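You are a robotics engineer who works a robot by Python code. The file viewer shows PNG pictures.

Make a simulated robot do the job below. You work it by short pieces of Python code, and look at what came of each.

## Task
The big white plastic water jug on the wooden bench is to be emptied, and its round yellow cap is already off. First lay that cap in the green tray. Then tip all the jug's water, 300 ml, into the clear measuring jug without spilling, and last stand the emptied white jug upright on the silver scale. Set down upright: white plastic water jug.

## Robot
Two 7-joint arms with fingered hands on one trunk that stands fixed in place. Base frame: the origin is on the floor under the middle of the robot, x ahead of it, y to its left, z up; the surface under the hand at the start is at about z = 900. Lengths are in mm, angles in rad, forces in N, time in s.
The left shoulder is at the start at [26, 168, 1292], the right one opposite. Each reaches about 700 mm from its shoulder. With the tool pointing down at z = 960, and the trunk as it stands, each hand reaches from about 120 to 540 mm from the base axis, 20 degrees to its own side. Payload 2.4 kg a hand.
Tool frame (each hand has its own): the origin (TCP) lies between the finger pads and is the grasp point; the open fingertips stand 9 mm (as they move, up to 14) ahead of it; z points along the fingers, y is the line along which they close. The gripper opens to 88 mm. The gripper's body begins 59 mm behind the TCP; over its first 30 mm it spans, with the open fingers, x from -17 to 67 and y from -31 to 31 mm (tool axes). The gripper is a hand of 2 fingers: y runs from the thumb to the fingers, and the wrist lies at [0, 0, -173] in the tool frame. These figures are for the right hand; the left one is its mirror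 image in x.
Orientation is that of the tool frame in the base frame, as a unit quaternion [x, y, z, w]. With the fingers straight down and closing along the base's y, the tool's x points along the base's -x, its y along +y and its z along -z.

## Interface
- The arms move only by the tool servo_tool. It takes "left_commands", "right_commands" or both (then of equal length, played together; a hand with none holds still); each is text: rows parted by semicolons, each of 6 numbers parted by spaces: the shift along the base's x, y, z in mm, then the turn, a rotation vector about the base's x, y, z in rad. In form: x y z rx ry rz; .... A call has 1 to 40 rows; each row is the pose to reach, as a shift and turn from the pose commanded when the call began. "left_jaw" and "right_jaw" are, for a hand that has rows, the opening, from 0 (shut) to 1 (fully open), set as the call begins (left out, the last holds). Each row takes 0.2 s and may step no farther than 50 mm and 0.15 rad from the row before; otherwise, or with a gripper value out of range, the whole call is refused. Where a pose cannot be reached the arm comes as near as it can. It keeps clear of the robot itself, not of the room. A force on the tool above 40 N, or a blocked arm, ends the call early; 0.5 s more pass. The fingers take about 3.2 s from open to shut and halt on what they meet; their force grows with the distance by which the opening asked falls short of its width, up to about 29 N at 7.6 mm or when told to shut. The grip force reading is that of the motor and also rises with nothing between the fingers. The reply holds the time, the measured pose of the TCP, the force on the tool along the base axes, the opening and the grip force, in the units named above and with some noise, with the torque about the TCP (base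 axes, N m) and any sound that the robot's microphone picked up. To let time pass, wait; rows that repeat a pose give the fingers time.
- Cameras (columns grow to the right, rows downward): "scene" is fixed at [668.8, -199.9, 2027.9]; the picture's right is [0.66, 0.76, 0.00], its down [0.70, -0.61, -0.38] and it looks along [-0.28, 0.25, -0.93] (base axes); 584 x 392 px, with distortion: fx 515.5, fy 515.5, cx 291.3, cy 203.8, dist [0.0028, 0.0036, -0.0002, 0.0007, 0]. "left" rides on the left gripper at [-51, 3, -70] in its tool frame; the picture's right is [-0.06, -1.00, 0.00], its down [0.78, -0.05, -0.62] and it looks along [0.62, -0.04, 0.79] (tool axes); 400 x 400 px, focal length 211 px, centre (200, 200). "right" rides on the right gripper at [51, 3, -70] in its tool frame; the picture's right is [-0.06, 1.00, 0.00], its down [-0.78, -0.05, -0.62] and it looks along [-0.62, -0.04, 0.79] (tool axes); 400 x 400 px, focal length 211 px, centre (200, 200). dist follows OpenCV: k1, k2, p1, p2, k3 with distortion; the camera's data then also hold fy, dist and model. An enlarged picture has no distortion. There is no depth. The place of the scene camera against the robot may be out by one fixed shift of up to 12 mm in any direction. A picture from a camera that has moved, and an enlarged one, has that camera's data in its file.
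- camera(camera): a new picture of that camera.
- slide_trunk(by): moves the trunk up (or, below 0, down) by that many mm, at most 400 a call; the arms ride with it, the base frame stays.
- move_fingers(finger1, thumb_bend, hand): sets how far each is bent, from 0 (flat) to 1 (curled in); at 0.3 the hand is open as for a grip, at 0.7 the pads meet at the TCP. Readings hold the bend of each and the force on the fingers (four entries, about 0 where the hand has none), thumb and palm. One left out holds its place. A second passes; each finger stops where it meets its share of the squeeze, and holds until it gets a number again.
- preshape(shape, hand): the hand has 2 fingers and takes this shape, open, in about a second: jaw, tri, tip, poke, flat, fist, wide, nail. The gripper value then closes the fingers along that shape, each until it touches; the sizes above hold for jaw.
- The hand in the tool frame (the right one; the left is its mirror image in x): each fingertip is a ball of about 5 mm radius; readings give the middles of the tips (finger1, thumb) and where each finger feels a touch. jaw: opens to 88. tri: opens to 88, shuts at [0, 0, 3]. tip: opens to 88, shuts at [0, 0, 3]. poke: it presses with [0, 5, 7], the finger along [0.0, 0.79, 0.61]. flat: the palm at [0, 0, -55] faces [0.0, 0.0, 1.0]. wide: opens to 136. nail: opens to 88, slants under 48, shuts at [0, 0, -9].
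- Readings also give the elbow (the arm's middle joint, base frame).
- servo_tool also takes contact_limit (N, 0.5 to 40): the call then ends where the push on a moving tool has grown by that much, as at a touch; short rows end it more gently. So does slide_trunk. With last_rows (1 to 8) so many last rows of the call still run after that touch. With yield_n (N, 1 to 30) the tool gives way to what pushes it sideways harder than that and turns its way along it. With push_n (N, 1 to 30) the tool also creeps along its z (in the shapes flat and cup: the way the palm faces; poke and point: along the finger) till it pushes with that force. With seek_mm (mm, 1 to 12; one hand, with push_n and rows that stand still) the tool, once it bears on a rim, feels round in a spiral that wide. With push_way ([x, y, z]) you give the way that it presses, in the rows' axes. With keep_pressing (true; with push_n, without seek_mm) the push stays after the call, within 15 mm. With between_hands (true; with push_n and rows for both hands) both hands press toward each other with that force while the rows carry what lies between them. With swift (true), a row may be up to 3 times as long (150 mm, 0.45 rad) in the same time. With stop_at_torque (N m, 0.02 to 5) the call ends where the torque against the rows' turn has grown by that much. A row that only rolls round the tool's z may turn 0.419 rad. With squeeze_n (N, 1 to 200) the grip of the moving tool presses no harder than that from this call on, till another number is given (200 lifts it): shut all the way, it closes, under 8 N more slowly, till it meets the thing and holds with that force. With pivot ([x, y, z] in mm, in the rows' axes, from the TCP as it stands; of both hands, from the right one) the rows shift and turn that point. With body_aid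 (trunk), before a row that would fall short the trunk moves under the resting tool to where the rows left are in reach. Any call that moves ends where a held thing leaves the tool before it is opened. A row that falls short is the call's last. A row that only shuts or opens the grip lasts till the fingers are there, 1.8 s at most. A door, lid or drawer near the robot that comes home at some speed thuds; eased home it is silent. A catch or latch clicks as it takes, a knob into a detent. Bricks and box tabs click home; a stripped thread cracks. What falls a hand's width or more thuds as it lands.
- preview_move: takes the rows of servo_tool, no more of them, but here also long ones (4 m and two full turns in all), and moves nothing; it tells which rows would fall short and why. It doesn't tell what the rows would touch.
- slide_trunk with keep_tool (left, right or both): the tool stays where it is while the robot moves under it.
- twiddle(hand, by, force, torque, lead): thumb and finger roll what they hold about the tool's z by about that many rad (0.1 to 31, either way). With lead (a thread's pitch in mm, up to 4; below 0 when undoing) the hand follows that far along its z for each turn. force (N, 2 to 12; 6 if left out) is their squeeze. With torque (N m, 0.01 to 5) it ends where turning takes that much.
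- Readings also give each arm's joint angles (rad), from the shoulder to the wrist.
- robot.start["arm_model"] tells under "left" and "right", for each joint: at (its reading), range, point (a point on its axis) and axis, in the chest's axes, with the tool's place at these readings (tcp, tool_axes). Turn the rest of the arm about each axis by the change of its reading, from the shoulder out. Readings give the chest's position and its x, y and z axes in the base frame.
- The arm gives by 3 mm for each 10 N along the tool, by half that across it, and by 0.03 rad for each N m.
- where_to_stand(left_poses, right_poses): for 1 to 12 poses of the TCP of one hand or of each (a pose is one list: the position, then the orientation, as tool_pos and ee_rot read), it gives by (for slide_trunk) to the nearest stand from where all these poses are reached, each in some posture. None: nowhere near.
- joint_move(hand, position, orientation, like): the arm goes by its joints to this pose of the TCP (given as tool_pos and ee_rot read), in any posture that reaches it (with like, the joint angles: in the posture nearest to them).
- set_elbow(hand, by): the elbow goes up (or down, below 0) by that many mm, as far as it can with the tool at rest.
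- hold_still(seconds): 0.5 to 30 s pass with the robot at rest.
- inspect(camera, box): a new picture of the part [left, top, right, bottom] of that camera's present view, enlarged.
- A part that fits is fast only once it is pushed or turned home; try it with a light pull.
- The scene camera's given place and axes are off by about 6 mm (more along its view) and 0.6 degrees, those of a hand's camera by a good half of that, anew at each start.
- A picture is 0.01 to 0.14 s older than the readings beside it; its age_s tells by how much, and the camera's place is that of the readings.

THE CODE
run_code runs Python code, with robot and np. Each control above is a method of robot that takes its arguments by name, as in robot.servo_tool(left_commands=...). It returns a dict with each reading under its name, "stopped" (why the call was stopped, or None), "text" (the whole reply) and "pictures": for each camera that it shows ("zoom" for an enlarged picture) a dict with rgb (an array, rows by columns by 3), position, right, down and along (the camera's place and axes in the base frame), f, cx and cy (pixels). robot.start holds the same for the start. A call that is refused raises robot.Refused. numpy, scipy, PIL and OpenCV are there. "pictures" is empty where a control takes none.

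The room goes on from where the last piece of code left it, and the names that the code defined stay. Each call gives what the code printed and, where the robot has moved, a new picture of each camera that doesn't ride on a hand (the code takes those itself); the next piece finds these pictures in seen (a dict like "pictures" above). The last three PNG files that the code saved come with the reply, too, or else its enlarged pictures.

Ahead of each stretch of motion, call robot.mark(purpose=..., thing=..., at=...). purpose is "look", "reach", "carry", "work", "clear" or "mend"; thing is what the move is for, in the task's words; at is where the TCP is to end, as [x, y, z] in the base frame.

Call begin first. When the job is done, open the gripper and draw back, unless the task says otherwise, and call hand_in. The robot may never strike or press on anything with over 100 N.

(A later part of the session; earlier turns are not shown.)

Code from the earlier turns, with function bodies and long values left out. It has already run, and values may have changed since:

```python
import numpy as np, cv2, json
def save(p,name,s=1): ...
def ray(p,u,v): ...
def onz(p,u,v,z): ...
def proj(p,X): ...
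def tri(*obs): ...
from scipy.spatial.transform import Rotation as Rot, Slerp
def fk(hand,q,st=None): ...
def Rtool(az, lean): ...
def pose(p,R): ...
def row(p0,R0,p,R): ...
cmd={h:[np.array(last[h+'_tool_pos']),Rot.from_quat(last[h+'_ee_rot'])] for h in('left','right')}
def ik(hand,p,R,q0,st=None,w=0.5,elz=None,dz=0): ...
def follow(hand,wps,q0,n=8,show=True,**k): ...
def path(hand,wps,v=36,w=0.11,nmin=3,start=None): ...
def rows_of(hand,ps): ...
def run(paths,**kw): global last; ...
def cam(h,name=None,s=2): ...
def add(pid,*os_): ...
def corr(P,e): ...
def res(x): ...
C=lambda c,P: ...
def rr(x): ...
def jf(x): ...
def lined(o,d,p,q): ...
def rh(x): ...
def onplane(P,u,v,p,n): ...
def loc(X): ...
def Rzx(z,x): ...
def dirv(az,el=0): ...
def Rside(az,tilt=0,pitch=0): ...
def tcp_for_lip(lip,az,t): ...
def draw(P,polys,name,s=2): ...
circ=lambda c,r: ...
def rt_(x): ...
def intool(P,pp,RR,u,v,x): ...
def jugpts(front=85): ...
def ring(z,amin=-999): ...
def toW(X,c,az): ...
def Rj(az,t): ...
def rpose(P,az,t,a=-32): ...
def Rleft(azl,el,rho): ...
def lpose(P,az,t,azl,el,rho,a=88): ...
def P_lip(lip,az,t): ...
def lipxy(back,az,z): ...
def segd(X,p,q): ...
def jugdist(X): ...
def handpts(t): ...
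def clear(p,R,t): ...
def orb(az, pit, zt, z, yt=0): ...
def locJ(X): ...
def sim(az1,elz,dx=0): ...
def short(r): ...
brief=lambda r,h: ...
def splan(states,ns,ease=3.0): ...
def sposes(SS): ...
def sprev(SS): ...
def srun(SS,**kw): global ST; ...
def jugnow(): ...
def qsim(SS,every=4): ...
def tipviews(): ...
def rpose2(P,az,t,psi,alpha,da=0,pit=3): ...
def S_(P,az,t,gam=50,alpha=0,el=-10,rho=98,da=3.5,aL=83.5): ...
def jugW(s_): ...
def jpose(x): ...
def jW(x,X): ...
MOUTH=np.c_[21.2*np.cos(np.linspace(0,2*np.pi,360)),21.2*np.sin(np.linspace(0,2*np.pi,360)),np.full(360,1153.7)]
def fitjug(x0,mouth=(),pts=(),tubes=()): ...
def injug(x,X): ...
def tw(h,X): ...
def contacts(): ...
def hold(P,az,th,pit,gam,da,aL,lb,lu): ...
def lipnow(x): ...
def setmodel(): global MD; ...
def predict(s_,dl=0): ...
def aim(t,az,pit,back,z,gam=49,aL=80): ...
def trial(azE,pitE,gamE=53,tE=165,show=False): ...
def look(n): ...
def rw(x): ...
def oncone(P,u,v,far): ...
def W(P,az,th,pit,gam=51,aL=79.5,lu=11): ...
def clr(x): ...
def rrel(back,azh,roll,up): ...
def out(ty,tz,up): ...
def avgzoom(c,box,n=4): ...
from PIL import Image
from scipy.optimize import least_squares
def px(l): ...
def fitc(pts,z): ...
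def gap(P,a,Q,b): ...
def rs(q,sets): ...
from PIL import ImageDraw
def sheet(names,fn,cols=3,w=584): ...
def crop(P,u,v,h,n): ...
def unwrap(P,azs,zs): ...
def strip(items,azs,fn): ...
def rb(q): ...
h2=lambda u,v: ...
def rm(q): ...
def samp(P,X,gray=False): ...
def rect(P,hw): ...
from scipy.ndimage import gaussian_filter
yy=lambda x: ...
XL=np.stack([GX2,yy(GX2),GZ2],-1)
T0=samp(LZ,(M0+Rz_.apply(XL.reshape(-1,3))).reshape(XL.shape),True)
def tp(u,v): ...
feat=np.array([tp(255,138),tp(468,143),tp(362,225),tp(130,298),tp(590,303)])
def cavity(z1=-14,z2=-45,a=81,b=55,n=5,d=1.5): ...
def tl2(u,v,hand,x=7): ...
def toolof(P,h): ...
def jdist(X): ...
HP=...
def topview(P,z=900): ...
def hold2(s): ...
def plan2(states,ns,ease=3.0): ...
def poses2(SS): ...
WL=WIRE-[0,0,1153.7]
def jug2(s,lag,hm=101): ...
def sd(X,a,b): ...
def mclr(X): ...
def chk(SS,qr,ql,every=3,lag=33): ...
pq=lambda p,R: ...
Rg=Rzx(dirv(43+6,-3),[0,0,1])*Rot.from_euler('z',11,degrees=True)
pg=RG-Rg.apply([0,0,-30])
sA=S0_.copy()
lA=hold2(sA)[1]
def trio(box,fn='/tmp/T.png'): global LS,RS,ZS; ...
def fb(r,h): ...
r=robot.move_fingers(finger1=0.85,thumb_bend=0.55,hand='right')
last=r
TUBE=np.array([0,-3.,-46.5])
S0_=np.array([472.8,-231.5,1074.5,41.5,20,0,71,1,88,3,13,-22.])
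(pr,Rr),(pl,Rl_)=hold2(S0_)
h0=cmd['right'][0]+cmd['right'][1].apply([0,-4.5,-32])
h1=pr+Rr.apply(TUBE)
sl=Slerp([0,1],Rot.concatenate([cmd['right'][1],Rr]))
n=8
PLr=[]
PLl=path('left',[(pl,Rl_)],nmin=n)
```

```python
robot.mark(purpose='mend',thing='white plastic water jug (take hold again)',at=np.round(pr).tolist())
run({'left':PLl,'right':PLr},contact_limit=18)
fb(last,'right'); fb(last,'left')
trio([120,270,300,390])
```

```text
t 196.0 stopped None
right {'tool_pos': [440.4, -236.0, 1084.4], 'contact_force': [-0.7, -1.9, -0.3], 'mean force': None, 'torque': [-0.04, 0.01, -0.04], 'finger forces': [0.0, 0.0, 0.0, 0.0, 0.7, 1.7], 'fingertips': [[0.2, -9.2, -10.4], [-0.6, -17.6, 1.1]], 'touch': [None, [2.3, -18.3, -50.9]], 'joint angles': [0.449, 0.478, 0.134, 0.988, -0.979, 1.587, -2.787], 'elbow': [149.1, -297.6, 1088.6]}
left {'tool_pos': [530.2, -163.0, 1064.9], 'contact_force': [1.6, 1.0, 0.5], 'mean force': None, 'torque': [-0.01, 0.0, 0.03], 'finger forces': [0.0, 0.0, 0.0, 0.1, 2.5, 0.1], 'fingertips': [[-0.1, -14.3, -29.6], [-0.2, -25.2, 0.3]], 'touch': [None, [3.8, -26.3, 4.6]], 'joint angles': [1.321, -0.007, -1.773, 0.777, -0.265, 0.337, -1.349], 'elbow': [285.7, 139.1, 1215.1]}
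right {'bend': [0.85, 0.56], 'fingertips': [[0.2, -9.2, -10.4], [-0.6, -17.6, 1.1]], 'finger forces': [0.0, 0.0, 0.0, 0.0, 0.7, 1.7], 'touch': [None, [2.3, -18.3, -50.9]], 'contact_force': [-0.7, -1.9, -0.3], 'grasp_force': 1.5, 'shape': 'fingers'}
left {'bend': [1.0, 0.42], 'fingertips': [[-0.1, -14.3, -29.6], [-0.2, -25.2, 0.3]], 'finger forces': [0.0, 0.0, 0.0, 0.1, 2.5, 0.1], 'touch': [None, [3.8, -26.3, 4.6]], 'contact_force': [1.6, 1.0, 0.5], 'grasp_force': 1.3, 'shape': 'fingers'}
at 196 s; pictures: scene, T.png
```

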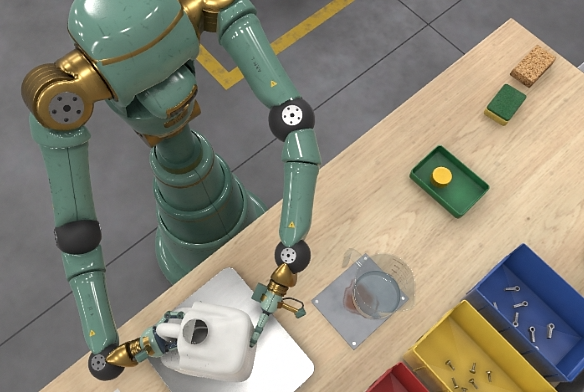

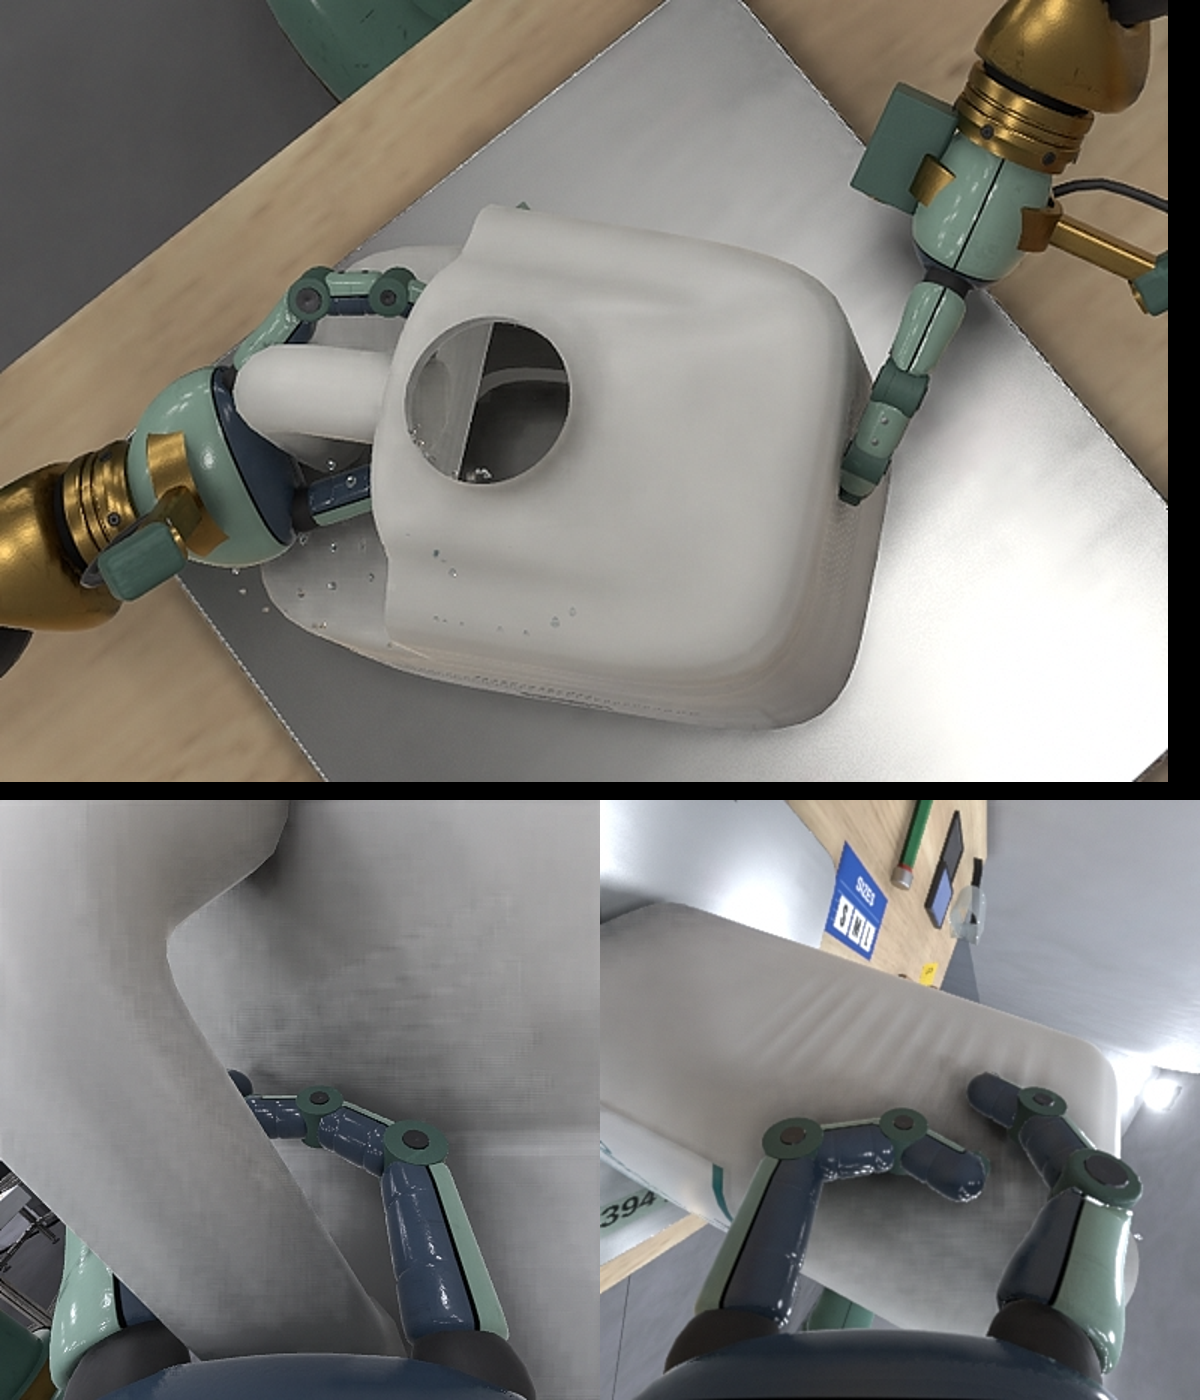

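```python
s1=S0_.copy(); s1[7]=3; s1[8]=84
s2=np.array([466,-214,1120,49,30,0,63,3,84,3,13,-18.])
SS=np.vstack([(S0_+s1)/2,s1,plan2([s1,s1+[-1,2,18,1,3,0,-1,0,0,0,0,1],s2],[3,5],ease=2)])
def go(SS,**kw):
    global S_now
    PP=poses2(SS); t=robot.preview_move(left_commands=rows_of('left',PP['left']),right_commands=rows_of('right',PP['right']))['text']
    if not t.startswith('every row'): print('NOT RUN',t); return False
    run(PP,**kw); S_now=SS[-1].copy(); return True
robot.mark(purpose='carry',thing='white plastic water jug',at=np.round(hold2(s2)[0][0]).tolist())
go(SS)
trio([120,260,300,380])
```

```text
t 198.5 stopped None
right {'tool_pos': [434.9, -225.1, 1130.6], 'contact_force': [-4.9, -5.0, -1.7], 'mean force': None, 'torque': [-0.02, -0.02, -0.08], 'finger forces': [0.1, 0.0, 0.1, 0.1, 4.5, 3.6], 'fingertips': [[0.0, -10.4, -10.9], [0.5, -16.8, -1.2]], 'touch': [None, [0.5, -19.8, -52.1]], 'joint angles': [0.463, 0.487, 0.119, 1.114, -0.89, 1.583, -2.498], 'elbow': [152.9, -295.9, 1089.6]}
left {'tool_pos': [514.8, -141.8, 1109.2], 'contact_force': [5.1, 5.7, -1.1], 'mean force': None, 'torque': [-0.1, 0.06, 0.06], 'finger forces': [0.1, 0.0, 0.1, 0.0, 7.3, 0.0], 'fingertips': [[-0.1, -14.3, -29.6], [-0.6, -22.6, -1.5]], 'touch': [None, [2.8, -21.2, 5.0]], 'joint angles': [1.401, 0.195, -1.759, 1.138, -0.269, 0.197, -1.304], 'elbow': [293.1, 194.9, 1239.2]}
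at 199 s; pictures: scene, T.png
```

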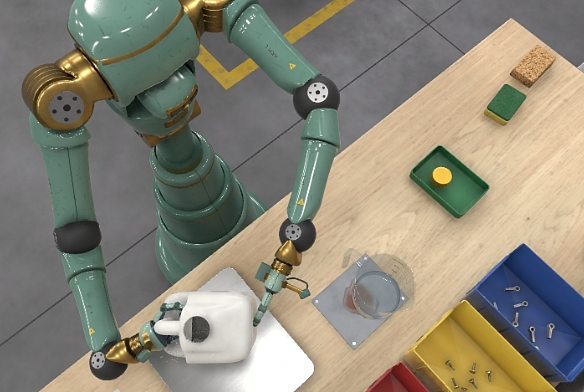

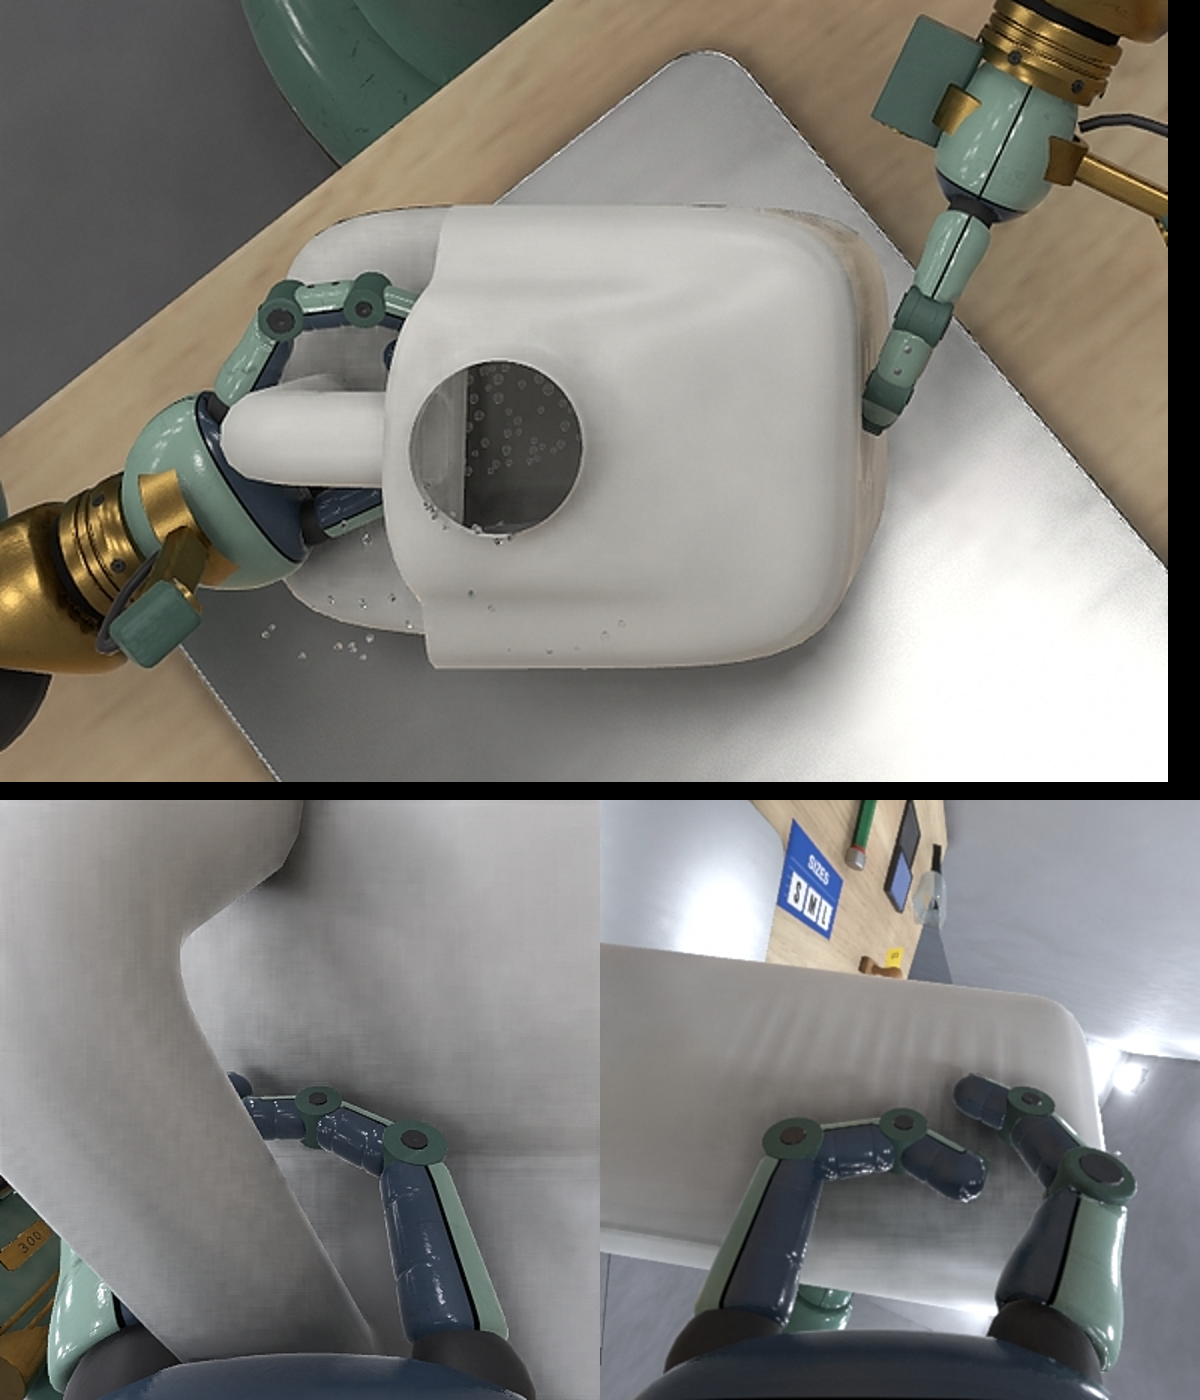

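```python
s3=np.array([452,-110,1152,61,56,0,56,3.5,80,3,14,-14.])
s4=np.array([462,20,1158,73,90,0,52,3.5,79,3,14,-12.])
SS=plan2([S_now,s3,s4],[8,8])
chk(SS,np.array(last['right_joint angles']),np.array(last['left_joint angles']),every=5,lag=25)
robot.mark(purpose='carry',thing='white plastic water jug',at=np.round(hold2(s4)[0][0]).tolist())
go(SS)
trio([225,180,435,335])
```

```text
0 th 31 mouth [ 473. -218. 1222.] clr 182 zmin 967 xmin 364 arms 94 137 hand 277 qr [ 1.14 -0.88  1.57 -2.48] 0.0 ql [ 1.17 -0.27  0.19 -1.31] 0.0
5 th 47 mouth [ 486. -165. 1240.] clr 128 zmin 986 xmin 323 arms 94 136 hand 224 qr [ 1.37 -0.82  1.39 -2.13] 0.0 ql [ 1.54 -0.28  0.07 -1.32] 0.0
10 th 71 mouth [ 520.  -82. 1227.] clr 73 zmin 1010 xmin 291 arms 93 133 hand 150 qr [ 1.47 -0.82  1.14 -1.79] 0.0 ql [ 1.75 -0.3   0.1  -1.36] 0.0
15 th 90 mouth [ 550.   -7. 1201.] clr 48 zmin 1042 xmin 289 arms 93 108 hand 103 qr [ 1.46 -0.84  0.92 -1.53] 0.0 ql [ 1.78 -0.28  0.19 -1.42] 0.0
t 202.5 stopped None
right {'tool_pos': [454.7, -7.3, 1177.1], 'contact_force': [-4.5, -13.2, -1.5], 'mean force': None, 'torque': [-0.22, -0.11, 0.03], 'finger forces': [1.1, 0.0, 0.0, 0.0, 8.0, 10.6], 'fingertips': [[-0.2, -8.8, -10.8], [0.2, -18.2, -1.5]], 'touch': [[0.2, 8.2, -7.2], [0.7, -20.0, -51.2]], 'joint angles': [0.431, 0.157, -0.262, 1.459, -0.843, 0.934, -1.525], 'elbow': [157.0, -199.8, 1057.9]}
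left {'tool_pos': [477.8, 103.9, 1147.8], 'contact_force': [3.4, 13.9, 0.6], 'mean force': None, 'torque': [-0.25, 0.07, 0.09], 'finger forces': [0.0, 0.0, 0.0, 0.0, 14.2, 0.0], 'fingertips': [[-0.1, -14.3, -29.6], [0.5, -20.4, -2.8]], 'touch': [None, [3.2, -19.1, 2.8]], 'joint angles': [1.236, 1.031, -1.494, 1.758, -0.323, 0.206, -1.379], 'elbow': [179.6, 386.8, 1239.5]}
at 203 s; pictures: scene, T.png
```

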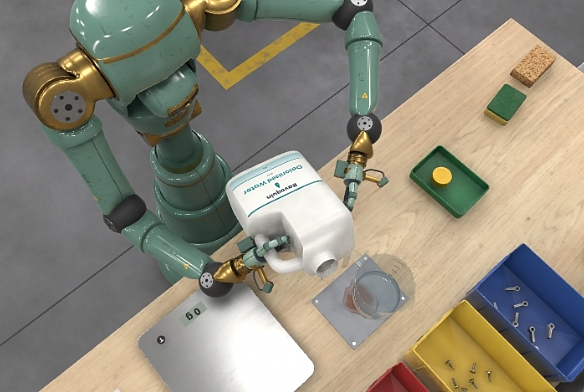

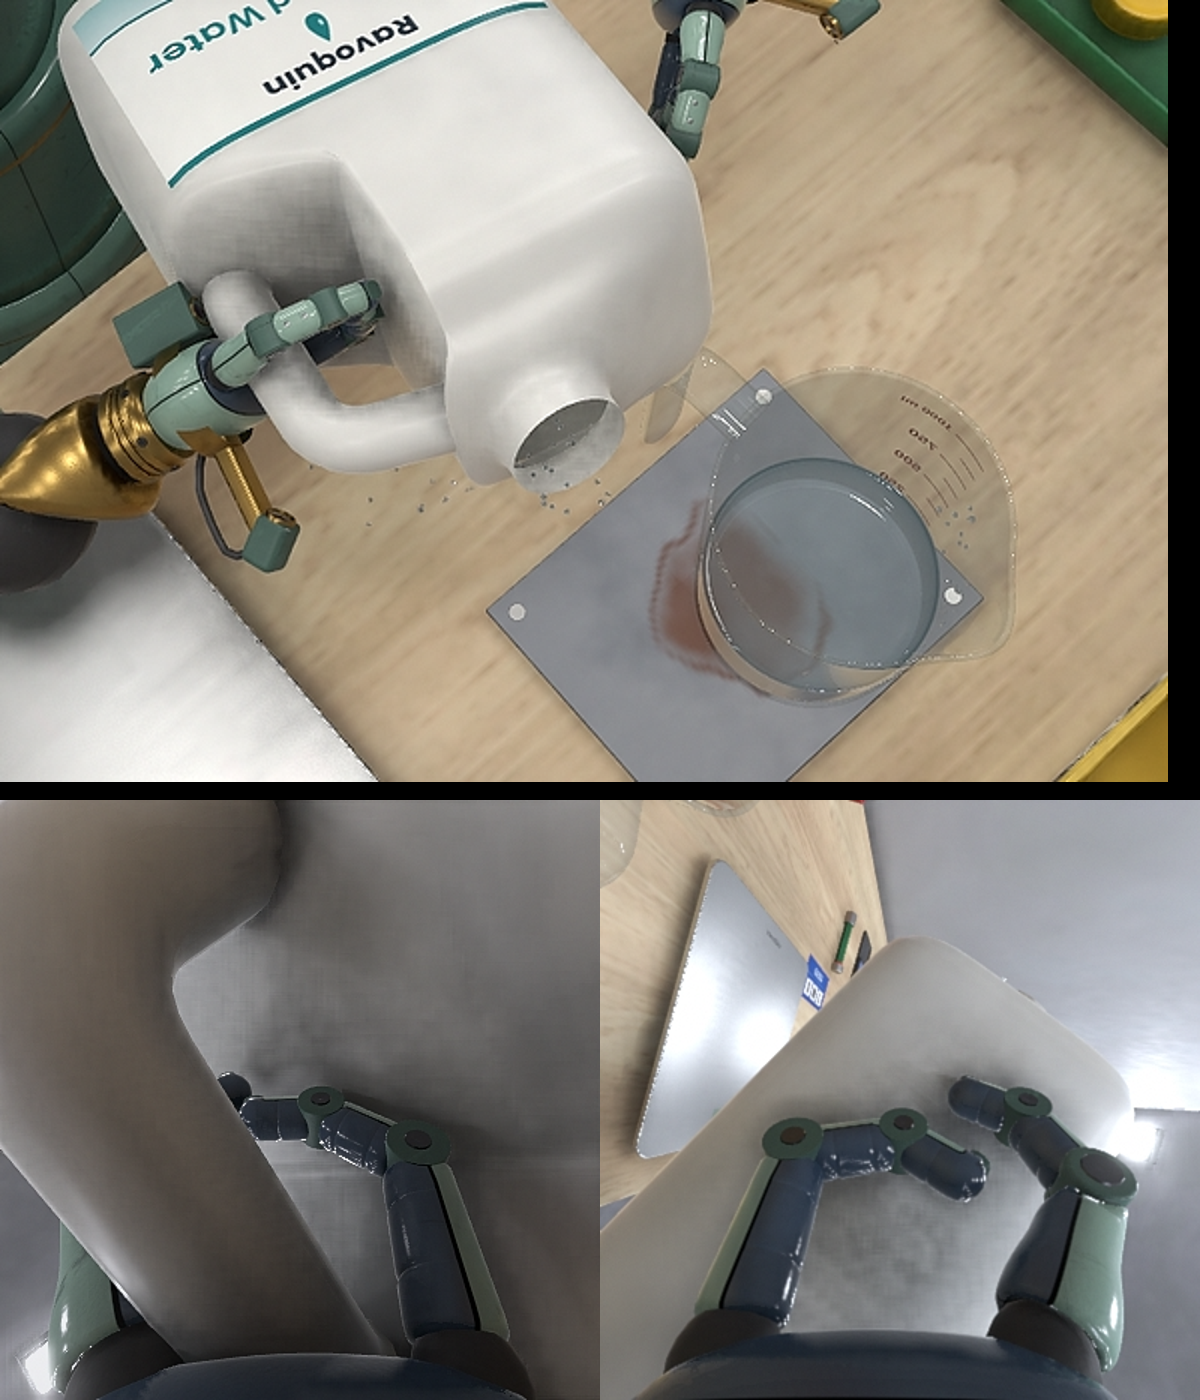

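```python
def fitpose(m0,R0_,tries=(0,-8,8)):
    Ps=C('s',robot.camera(camera='scene')['pictures']['scene'])
    u,v=proj(Ps,m0+R0_.apply([0,30,-125]))[:2]
    P=C('s',robot.inspect(camera='scene',box=[int(u-120),int(v-80),int(u+120),int(v+80)])['pictures']['zoom'])
    best=None; c0=np.array([0,0,-95.])
    for dr_ in tries:
        Ri=R0_*Rot.from_euler('x',dr_,degrees=True); q=np.r_[m0+R0_.apply(c0)-Ri.apply(c0),0,0,0]
        for sg in (7,4,2,1):
            def f2(q):
                R=Rot.from_rotvec(q[3:])*Ri; I=samp(P,(q[:3]+R.apply(XL.reshape(-1,3))).reshape(XL.shape),True)
                m=np.isfinite(I); I=np.where(m,I,np.nanmedian(I)); Tm=np.where(m,T0,np.median(T0))
                a=gaussian_filter(I,sg)-gaussian_filter(I,max(12,3*sg)); b=gaussian_filter(Tm,sg)-gaussian_filter(Tm,max(12,3*sg))
                return (a/a.std()-b/b.std()).ravel()
            s=least_squares(f2,q,x_scale=[1,1,1,.01,.01,.01],max_nfev=20); q=s.x
        e=np.sqrt(np.mean(s.fun**2))
        if best is None or e<best[0]: best=(e,q[:3],Rot.from_rotvec(q[3:])*Ri)
        if e<0.45: break
    e,m,R=best; gl=R.inv().apply([0,0,-1])
    ij=lambda X:np.round(R.inv().apply(X-m),1)
    tw2=lambda h,t:np.array(last[h+'_tool_pos'])+Rot.from_quat(last[h+'_ee_rot']).apply(t)
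    print('rms',round(e,2),'mouth',np.round(m,1),'az/pit/roll',np.round(R.as_euler('ZYX',degrees=True),1),'tilt',round(np.degrees(np.arccos(-gl[2])),1),'psi',round(np.degrees(np.arctan2(gl[1],gl[0]))),'ring',ij(tw2('right',TUBE)),'ltip',ij(tw2('left',last['left_fingertips'][1])))
    im=Image.fromarray(P['rgb']).resize((1168,782),Image.BICUBIC); d=ImageDraw.Draw(im)
    for X in m+R.apply(MOUTH[::12]-[0,0,1153.7]):
        u,v=np.array(proj(P,X)[:2])*2+.5; d.ellipse([u-1,v-1,u+1,v+1],fill=(255,0,0))
    im.save('/tmp/U.png')
    return m,R
mJ,RJ=fitpose(*jug2(S_now,28)); print(jug2(S_now,28)[0])
```

```text
rms 1.19 mouth [ 543.1   -0.7 1137.7] az/pit/roll [81.2  8.9 90.6] tilt 90.6 psi -81 ring [-63.2   8.  -94.3] ltip [ 88.1  43.9 -78.4]
[ 547.281   -6.073 1205.417]
at 205 s; pictures: U.png
```

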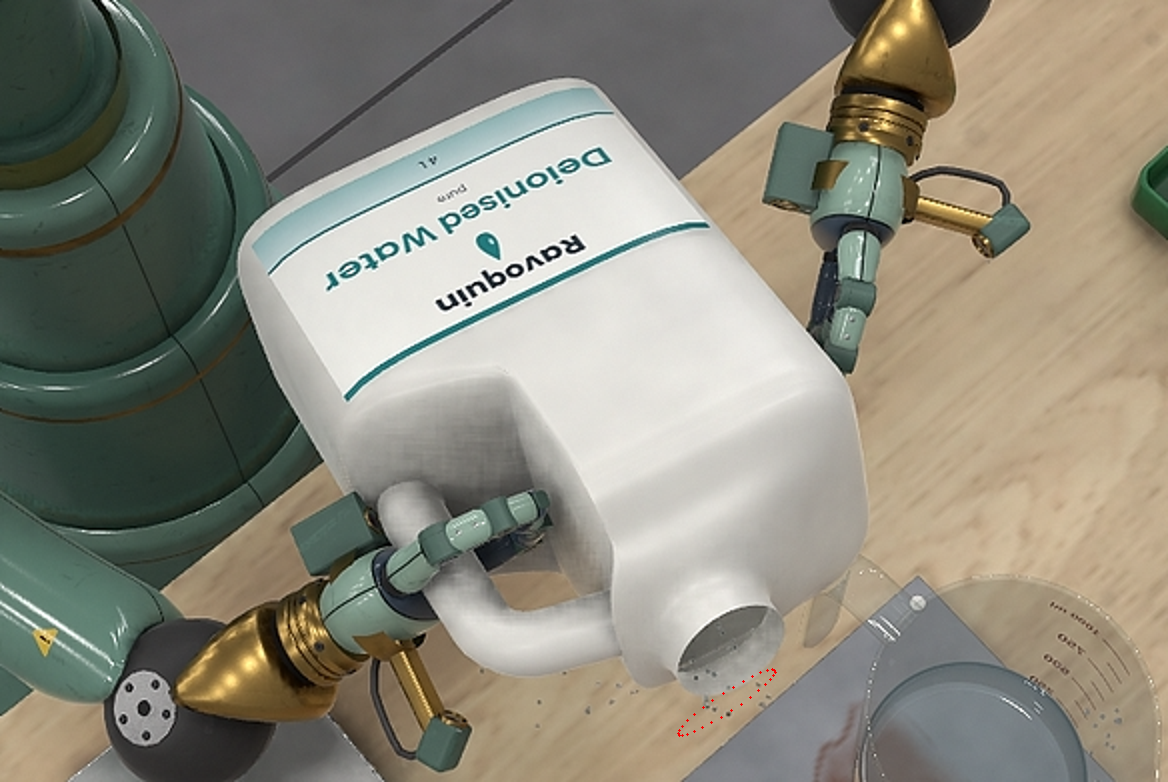

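```python
def shot(m0,R0_):
    Ps=C('s',robot.camera(camera='scene')['pictures']['scene'])
    u,v=proj(Ps,m0+R0_.apply([0,30,-125]))[:2]
    P=C('s',robot.inspect(camera='scene',box=[int(u-120),int(v-80),int(u+120),int(v+80)])['pictures']['zoom'])
    Image.fromarray(P['rgb']).resize((1168,782),Image.BICUBIC).save('/tmp/U.png'); return P
tw2=lambda h,t:np.array(last[h+'_tool_pos'])+Rot.from_quat(last[h+'_ee_rot']).apply(t)
def fitman(P,o,m0,Ri,extra=()):
    F=np.vstack([feat,[0,0,0]]); idx=[i for i,p in enumerate(o) if p]; uv=np.array([h2(*o[i]) for i in idx])
    def f1(q):
        R=Rot.from_rotvec(q[3:])*Ri; X=q[:3]+R.apply(F[idx]); rg=R.inv().apply(tw2('right',TUBE)-q[:3])
        return np.r_[(np.array([proj(P,x)[:2] for x in X])-uv).ravel(),(rg[:2]-[-70,0])/2,np.ravel([np.array(proj(Q,q[:3]+R.apply(x))[:2])-uv_ for Q,x,uv_ in extra])]
    s=least_squares(f1,np.r_[m0,0,0,0]); m=s.x[:3]; R=Rot.from_rotvec(s.x[3:])*Ri; gl=R.inv().apply([0,0,-1]); ij=lambda X:np.round(R.inv().apply(X-m),1)
    print(np.round(s.fun,1)); print('mouth',np.round(m,1),'az/pit/roll',np.round(R.as_euler('ZYX',degrees=True),1),'tilt',round(np.degrees(np.arccos(-gl[2])),1),'psi',round(np.degrees(np.arctan2(gl[1],gl[0]))),'ring',ij(tw2('right',TUBE)),'ltip',ij(tw2('left',last['left_fingertips'][1])))
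    return m,R
PU=shot(*jug2(S_now,28))
mJ,RJ=fitman(PU,[(575,250),(445,303),(488,243),(597,160),(333,283),(731,650)],*jug2(S_now,28))
```

```text
[-0.5 -1.   0.7  1.  -1.   0.4  1.2  0.4 -0.3 -0.8  0.4 -0.2  1.1  0.5]
mouth [ 537.5    2.2 1188.9] az/pit/roll [77.2  2.1 66.6] tilt 66.6 psi -88 ring [-67.7   1.  -90.7] ltip [ 87.5  15.  -78.6]
at 205 s; pictures: U.png
```

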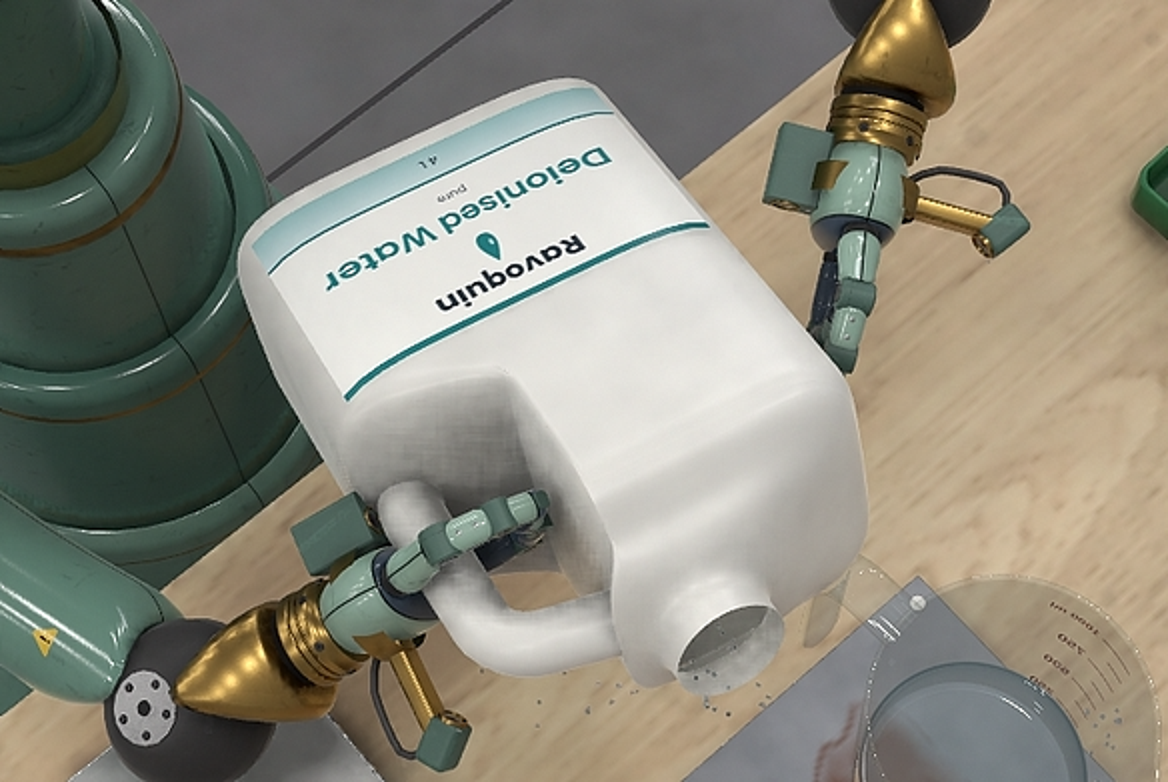

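```python
def anchor():
    global AN
    tip=np.array(last['left_fingertips'][1])*[0,1,1]
    AN=dict(pr=RJ.inv().apply(cmd['right'][0]-mJ),Rr=RJ.inv()*cmd['right'][1],tip=tip,cl=RJ.inv().apply(cmd['left'][0]+cmd['left'][1].apply(tip)-mJ))
    zl=cmd['left'][1].apply([0,0,1]); e=RJ.as_euler('ZYX',degrees=True)
    if e[2]<-90: e[2]+=360
    return np.r_[mJ,e,np.degrees(np.arctan2(zl[1],zl[0])),np.degrees(np.arcsin(zl[2])),0]
def hold3(s):
    R=Rot.from_euler('ZYX',s[3:6],degrees=True); Rl3=Rleft(s[6],s[7],98)
    return (s[:3]+R.apply(AN['pr']),R*AN['Rr']),(s[:3]+R.apply(AN['cl']-[s[8],0,0])-Rl3.apply(AN['tip']),Rl3)
def poses3(SS):
    H_=[hold3(s) for s in SS]; return {'right':[h[0] for h in H_],'left':[h[1] for h in H_]}
def chk3(SS,every=3):
    PP=poses3(SS); worst=1e9
    for i,s in enumerate(SS):
        X=s[:3]+Rot.from_euler('ZYX',s[3:6],degrees=True).apply(WL); p,R=PP['right'][i]; c=mclr(X); ch=mclr(p+R.apply(HP)); worst=min(worst,c,ch)
        if i%every==0 or i==len(SS)-1: print(i,np.round(s[:6]),'clr',round(c),'hand',round(ch),'zmin',round(X[:,2].min()),'xmin',round(X[:,0].min()))
    t=robot.preview_move(left_commands=rows_of('left',PP['left']),right_commands=rows_of('right',PP['right']))['text']; print(t.split('\n')[0] if t.startswith('every') else t,'worst',round(worst))
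    return PP,t.startswith('every row') and worst>15
j0=anchor(); print(j0)
j1=np.array([590,82,1155,78.5,1,90,-53,-12,0.]); j2=np.array([604,102,1117,79,0,115,-52,-12,0.])
SS=plan2([j0,j1,j2],[7,7]); PP,ok=chk3(SS)
if ok:
    robot.mark(purpose='carry',thing='white plastic water jug',at=np.round(PP['right'][-1][0]).tolist())
    run(PP)
    PU=shot(j2[:3],Rot.from_euler('ZYX',j2[3:6],degrees=True))
    LS=robot.camera(camera='left')['pictures']['left']; RS=robot.camera(camera='right')['pictures']['right']
    Image.fromarray(np.hstack([RS['rgb'],LS['rgb']])).resize((1600,800),Image.BICUBIC).save('/tmp/T.png')
```

```text
[ 537.494    2.183 1188.941   77.208    2.149   66.571  -55.     -12.
    0.   ]
0 [ 540.    5. 1188.   77.    2.   67.] clr 47 hand 101 zmin 1035 xmin 277
3 [ 567.   48. 1174.   78.    2.   77.] clr 46 hand 77 zmin 1059 xmin 301
6 [ 590.   82. 1155.   78.    1.   90.] clr 44 hand 54 zmin 1095 xmin 328
9 [ 600.   97. 1135.   79.    0.  103.] clr 38 hand 38 zmin 1088 xmin 335
12 [ 604.  102. 1118.   79.    0.  114.] clr 33 hand 32 zmin 1084 xmin 344
13 [ 604.  102. 1117.   79.   -0.  115.] clr 33 hand 31 zmin 1084 xmin 344
every row is in reach worst 31
t 208.1 stopped None
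right {'tool_pos': [540.8, 87.6, 1164.0], 'contact_force': [-4.5, -12.1, -1.3], 'mean force': None, 'torque': [-0.05, -0.16, 0.21], 'finger forces': [0.0, 0.0, 0.0, 0.0, 7.8, 9.6], 'fingertips': [[-0.2, -8.8, -10.8], [0.2, -18.2, -1.5]], 'touch': [None, [1.0, -19.2, -50.4]], 'joint angles': [0.695, 0.054, -0.62, 1.237, -0.852, 0.293, -0.792], 'elbow': [210.5, -165.5, 1096.3]}
left {'tool_pos': [552.4, 201.3, 1141.8], 'contact_force': [2.9, 12.5, -0.9], 'mean force': None, 'torque': [-0.19, 0.06, 0.06], 'finger forces': [0.0, 0.1, 0.0, 0.0, 13.3, 0.0], 'fingertips': [[-0.1, -14.3, -29.6], [0.5, -20.4, -2.8]], 'touch': [None, [3.0, -18.0, 3.8]], 'joint angles': [1.246, 0.93, -1.426, 1.189, -0.216, 0.625, -1.494], 'elbow': [195.7, 366.8, 1235.3]}
at 209 s; pictures: scene, U.png, T.png
```

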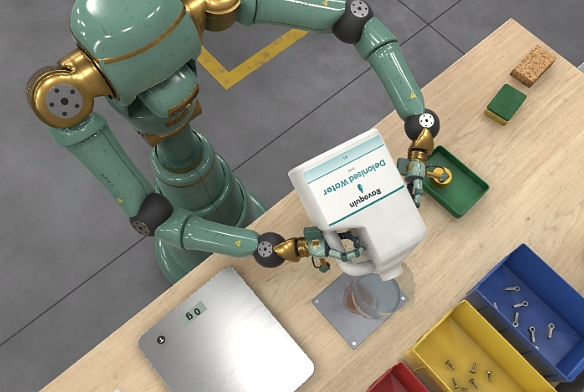

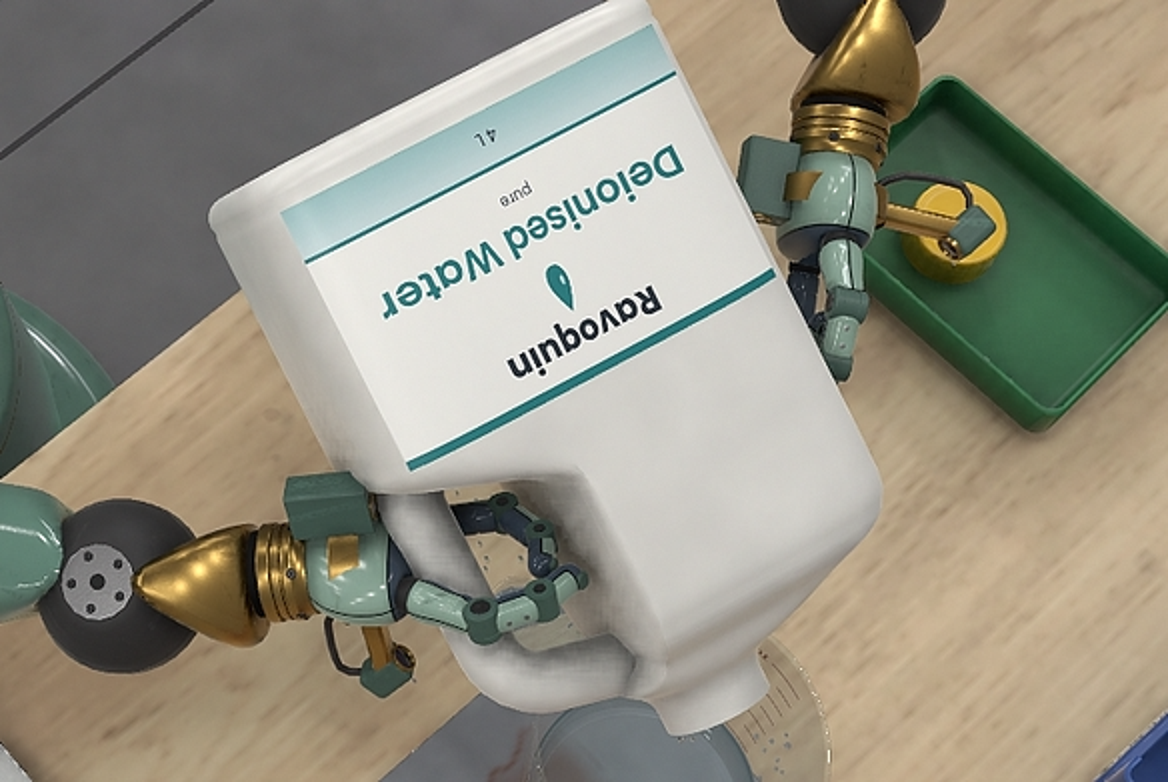

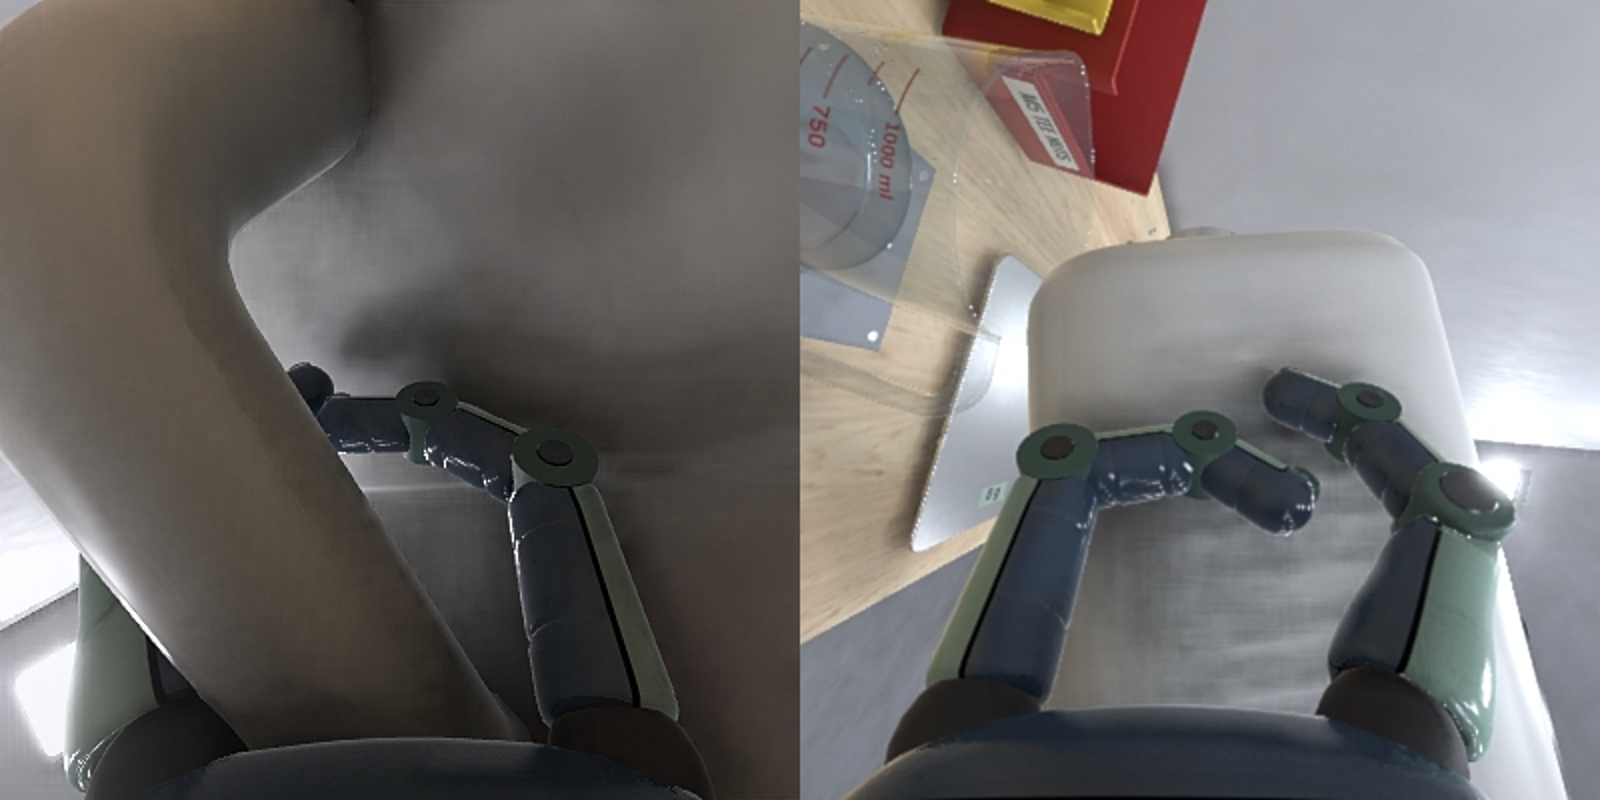

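```python
mJ,RJ=fitman(PU,[(652,303),(518,367),(559,278),(667,163),(388,305),(720,712)],j2[:3],Rot.from_euler('ZYX',j2[3:6],degrees=True))
j0=anchor(); print(j0)
j3=np.array([600,103,1099,79,0,135,-51,-12,0.]); j4=np.array([603,102.5,1092,79,-1,153,-50,-12,0.]); j5=np.array([607,102,1090,79,-2,171,-48,-12,0.])
SS=plan2([j0,j3,j4,j5],[7,7,7]); PP,ok=chk3(SS)
print(np.linalg.norm(mJ-j2[:3]))
```

```text
[-1.7 -0.7  0.4 -0.1 -1.   1.2  1.3 -0.1  1.1 -0.4  0.4 -0.2  1.   0. ]
mouth [ 615.5  100.2 1117. ] az/pit/roll [ 78.5   0.1 111.5] tilt 111.5 psi -90 ring [-68.    0.1 -97.2] ltip [ 87.3  13.2 -90.5]
[ 615.518  100.232 1116.996   78.499    0.107  111.486  -52.     -12.
    0.   ]
0 [ 615.  100. 1116.   79.    0.  112.] clr 29 hand 32 zmin 1080 xmin 353
3 [ 606.  102. 1108.   79.    0.  122.] clr 33 hand 38 zmin 1084 xmin 355
6 [ 600.  103. 1100.   79.    0.  133.] clr 33 hand 48 zmin 1084 xmin 369
9 [ 601.  103. 1095.   79.   -0.  143.] clr 31 hand 58 zmin 1082 xmin 394
12 [ 603.  103. 1092.   79.   -1.  152.] clr 31 hand 66 zmin 1082 xmin 422
15 [ 605.  102. 1091.   79.   -1.  160.] clr 33 hand 74 zmin 1084 xmin 455
18 [ 607.  102. 1090.   79.   -2.  169.] clr 35 hand 75 zmin 1086 xmin 489
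20 [ 607.  102. 1090.   79.   -2.  171.] clr 36 hand 76 zmin 1087 xmin 497
every row is in reach worst 29
11.653247376688578
at 210 s; pictures: scene
```

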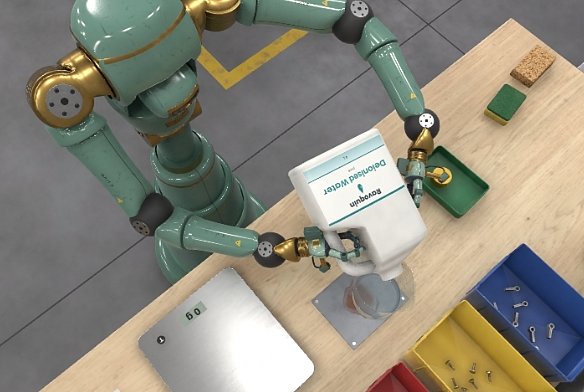

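```python
j3[0]+=3; j4[0]+=3; j5[0]+=2
SS=plan2([j0,j3,j4,j5],[7,8,8]); PP,ok=chk3(SS,every=30)
if ok:
    robot.mark(purpose='work',thing='tip the rest of the water into the clear measuring jug',at=np.round(PP['right'][-1][0]).tolist())
    run(PP)
    LA=robot.inspect(camera='left',box=[0,0,180,180])['pictures']['zoom']
    PU=shot(j5[:3],Rot.from_euler('ZYX',j5[3:6],degrees=True))
    LS=robot.camera(camera='left')['pictures']['left']; RS=robot.camera(camera='right')['pictures']['right']
    LB_=robot.inspect(camera='left',box=[0,0,180,180])['pictures']['zoom']
    Image.fromarray(np.vstack([np.hstack([RS['rgb'],LS['rgb']]),np.hstack([LA['rgb'],LB_['rgb']])])).resize((1400,1400),Image.BICUBIC).save('/tmp/T.png')
```

```text
0 [ 615.  100. 1116.   79.    0.  112.] clr 29 hand 32 zmin 1080 xmin 353
22 [ 609.  102. 1090.   79.   -2.  171.] clr 36 hand 75 zmin 1087 xmin 499
every row is in reach worst 29
t 215.5 stopped None
right {'tool_pos': [612.9, 70.5, 1175.8], 'contact_force': [-3.0, -11.8, -0.9], 'mean force': None, 'torque': [0.2, -0.06, 0.17], 'finger forces': [0.5, 0.0, 0.0, 0.0, 7.2, 5.0], 'fingertips': [[-0.2, -8.8, -10.8], [0.2, -18.2, -1.5]], 'touch': [[0.2, 8.7, -6.1], [0.6, -19.0, -52.2]], 'joint angles': [1.557, 0.204, -1.834, 0.929, 0.148, 0.147, 0.305], 'elbow': [295.4, -200.3, 1277.4]}
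left {'tool_pos': [623.9, 184.9, 1162.4], 'contact_force': [2.8, 12.4, -2.3], 'mean force': None, 'torque': [-0.18, 0.09, 0.02], 'finger forces': [0.0, 0.0, 0.0, 0.0, 12.3, 0.1], 'fingertips': [[-0.1, -14.3, -29.6], [0.5, -20.4, -2.8]], 'touch': [None, [3.4, -17.9, 2.7]], 'joint angles': [1.358, 0.621, -1.438, 0.714, -0.267, 0.73, -1.426], 'elbow': [256.8, 303.8, 1240.6]}
at 215 s; pictures: scene, U.png, T.png
```

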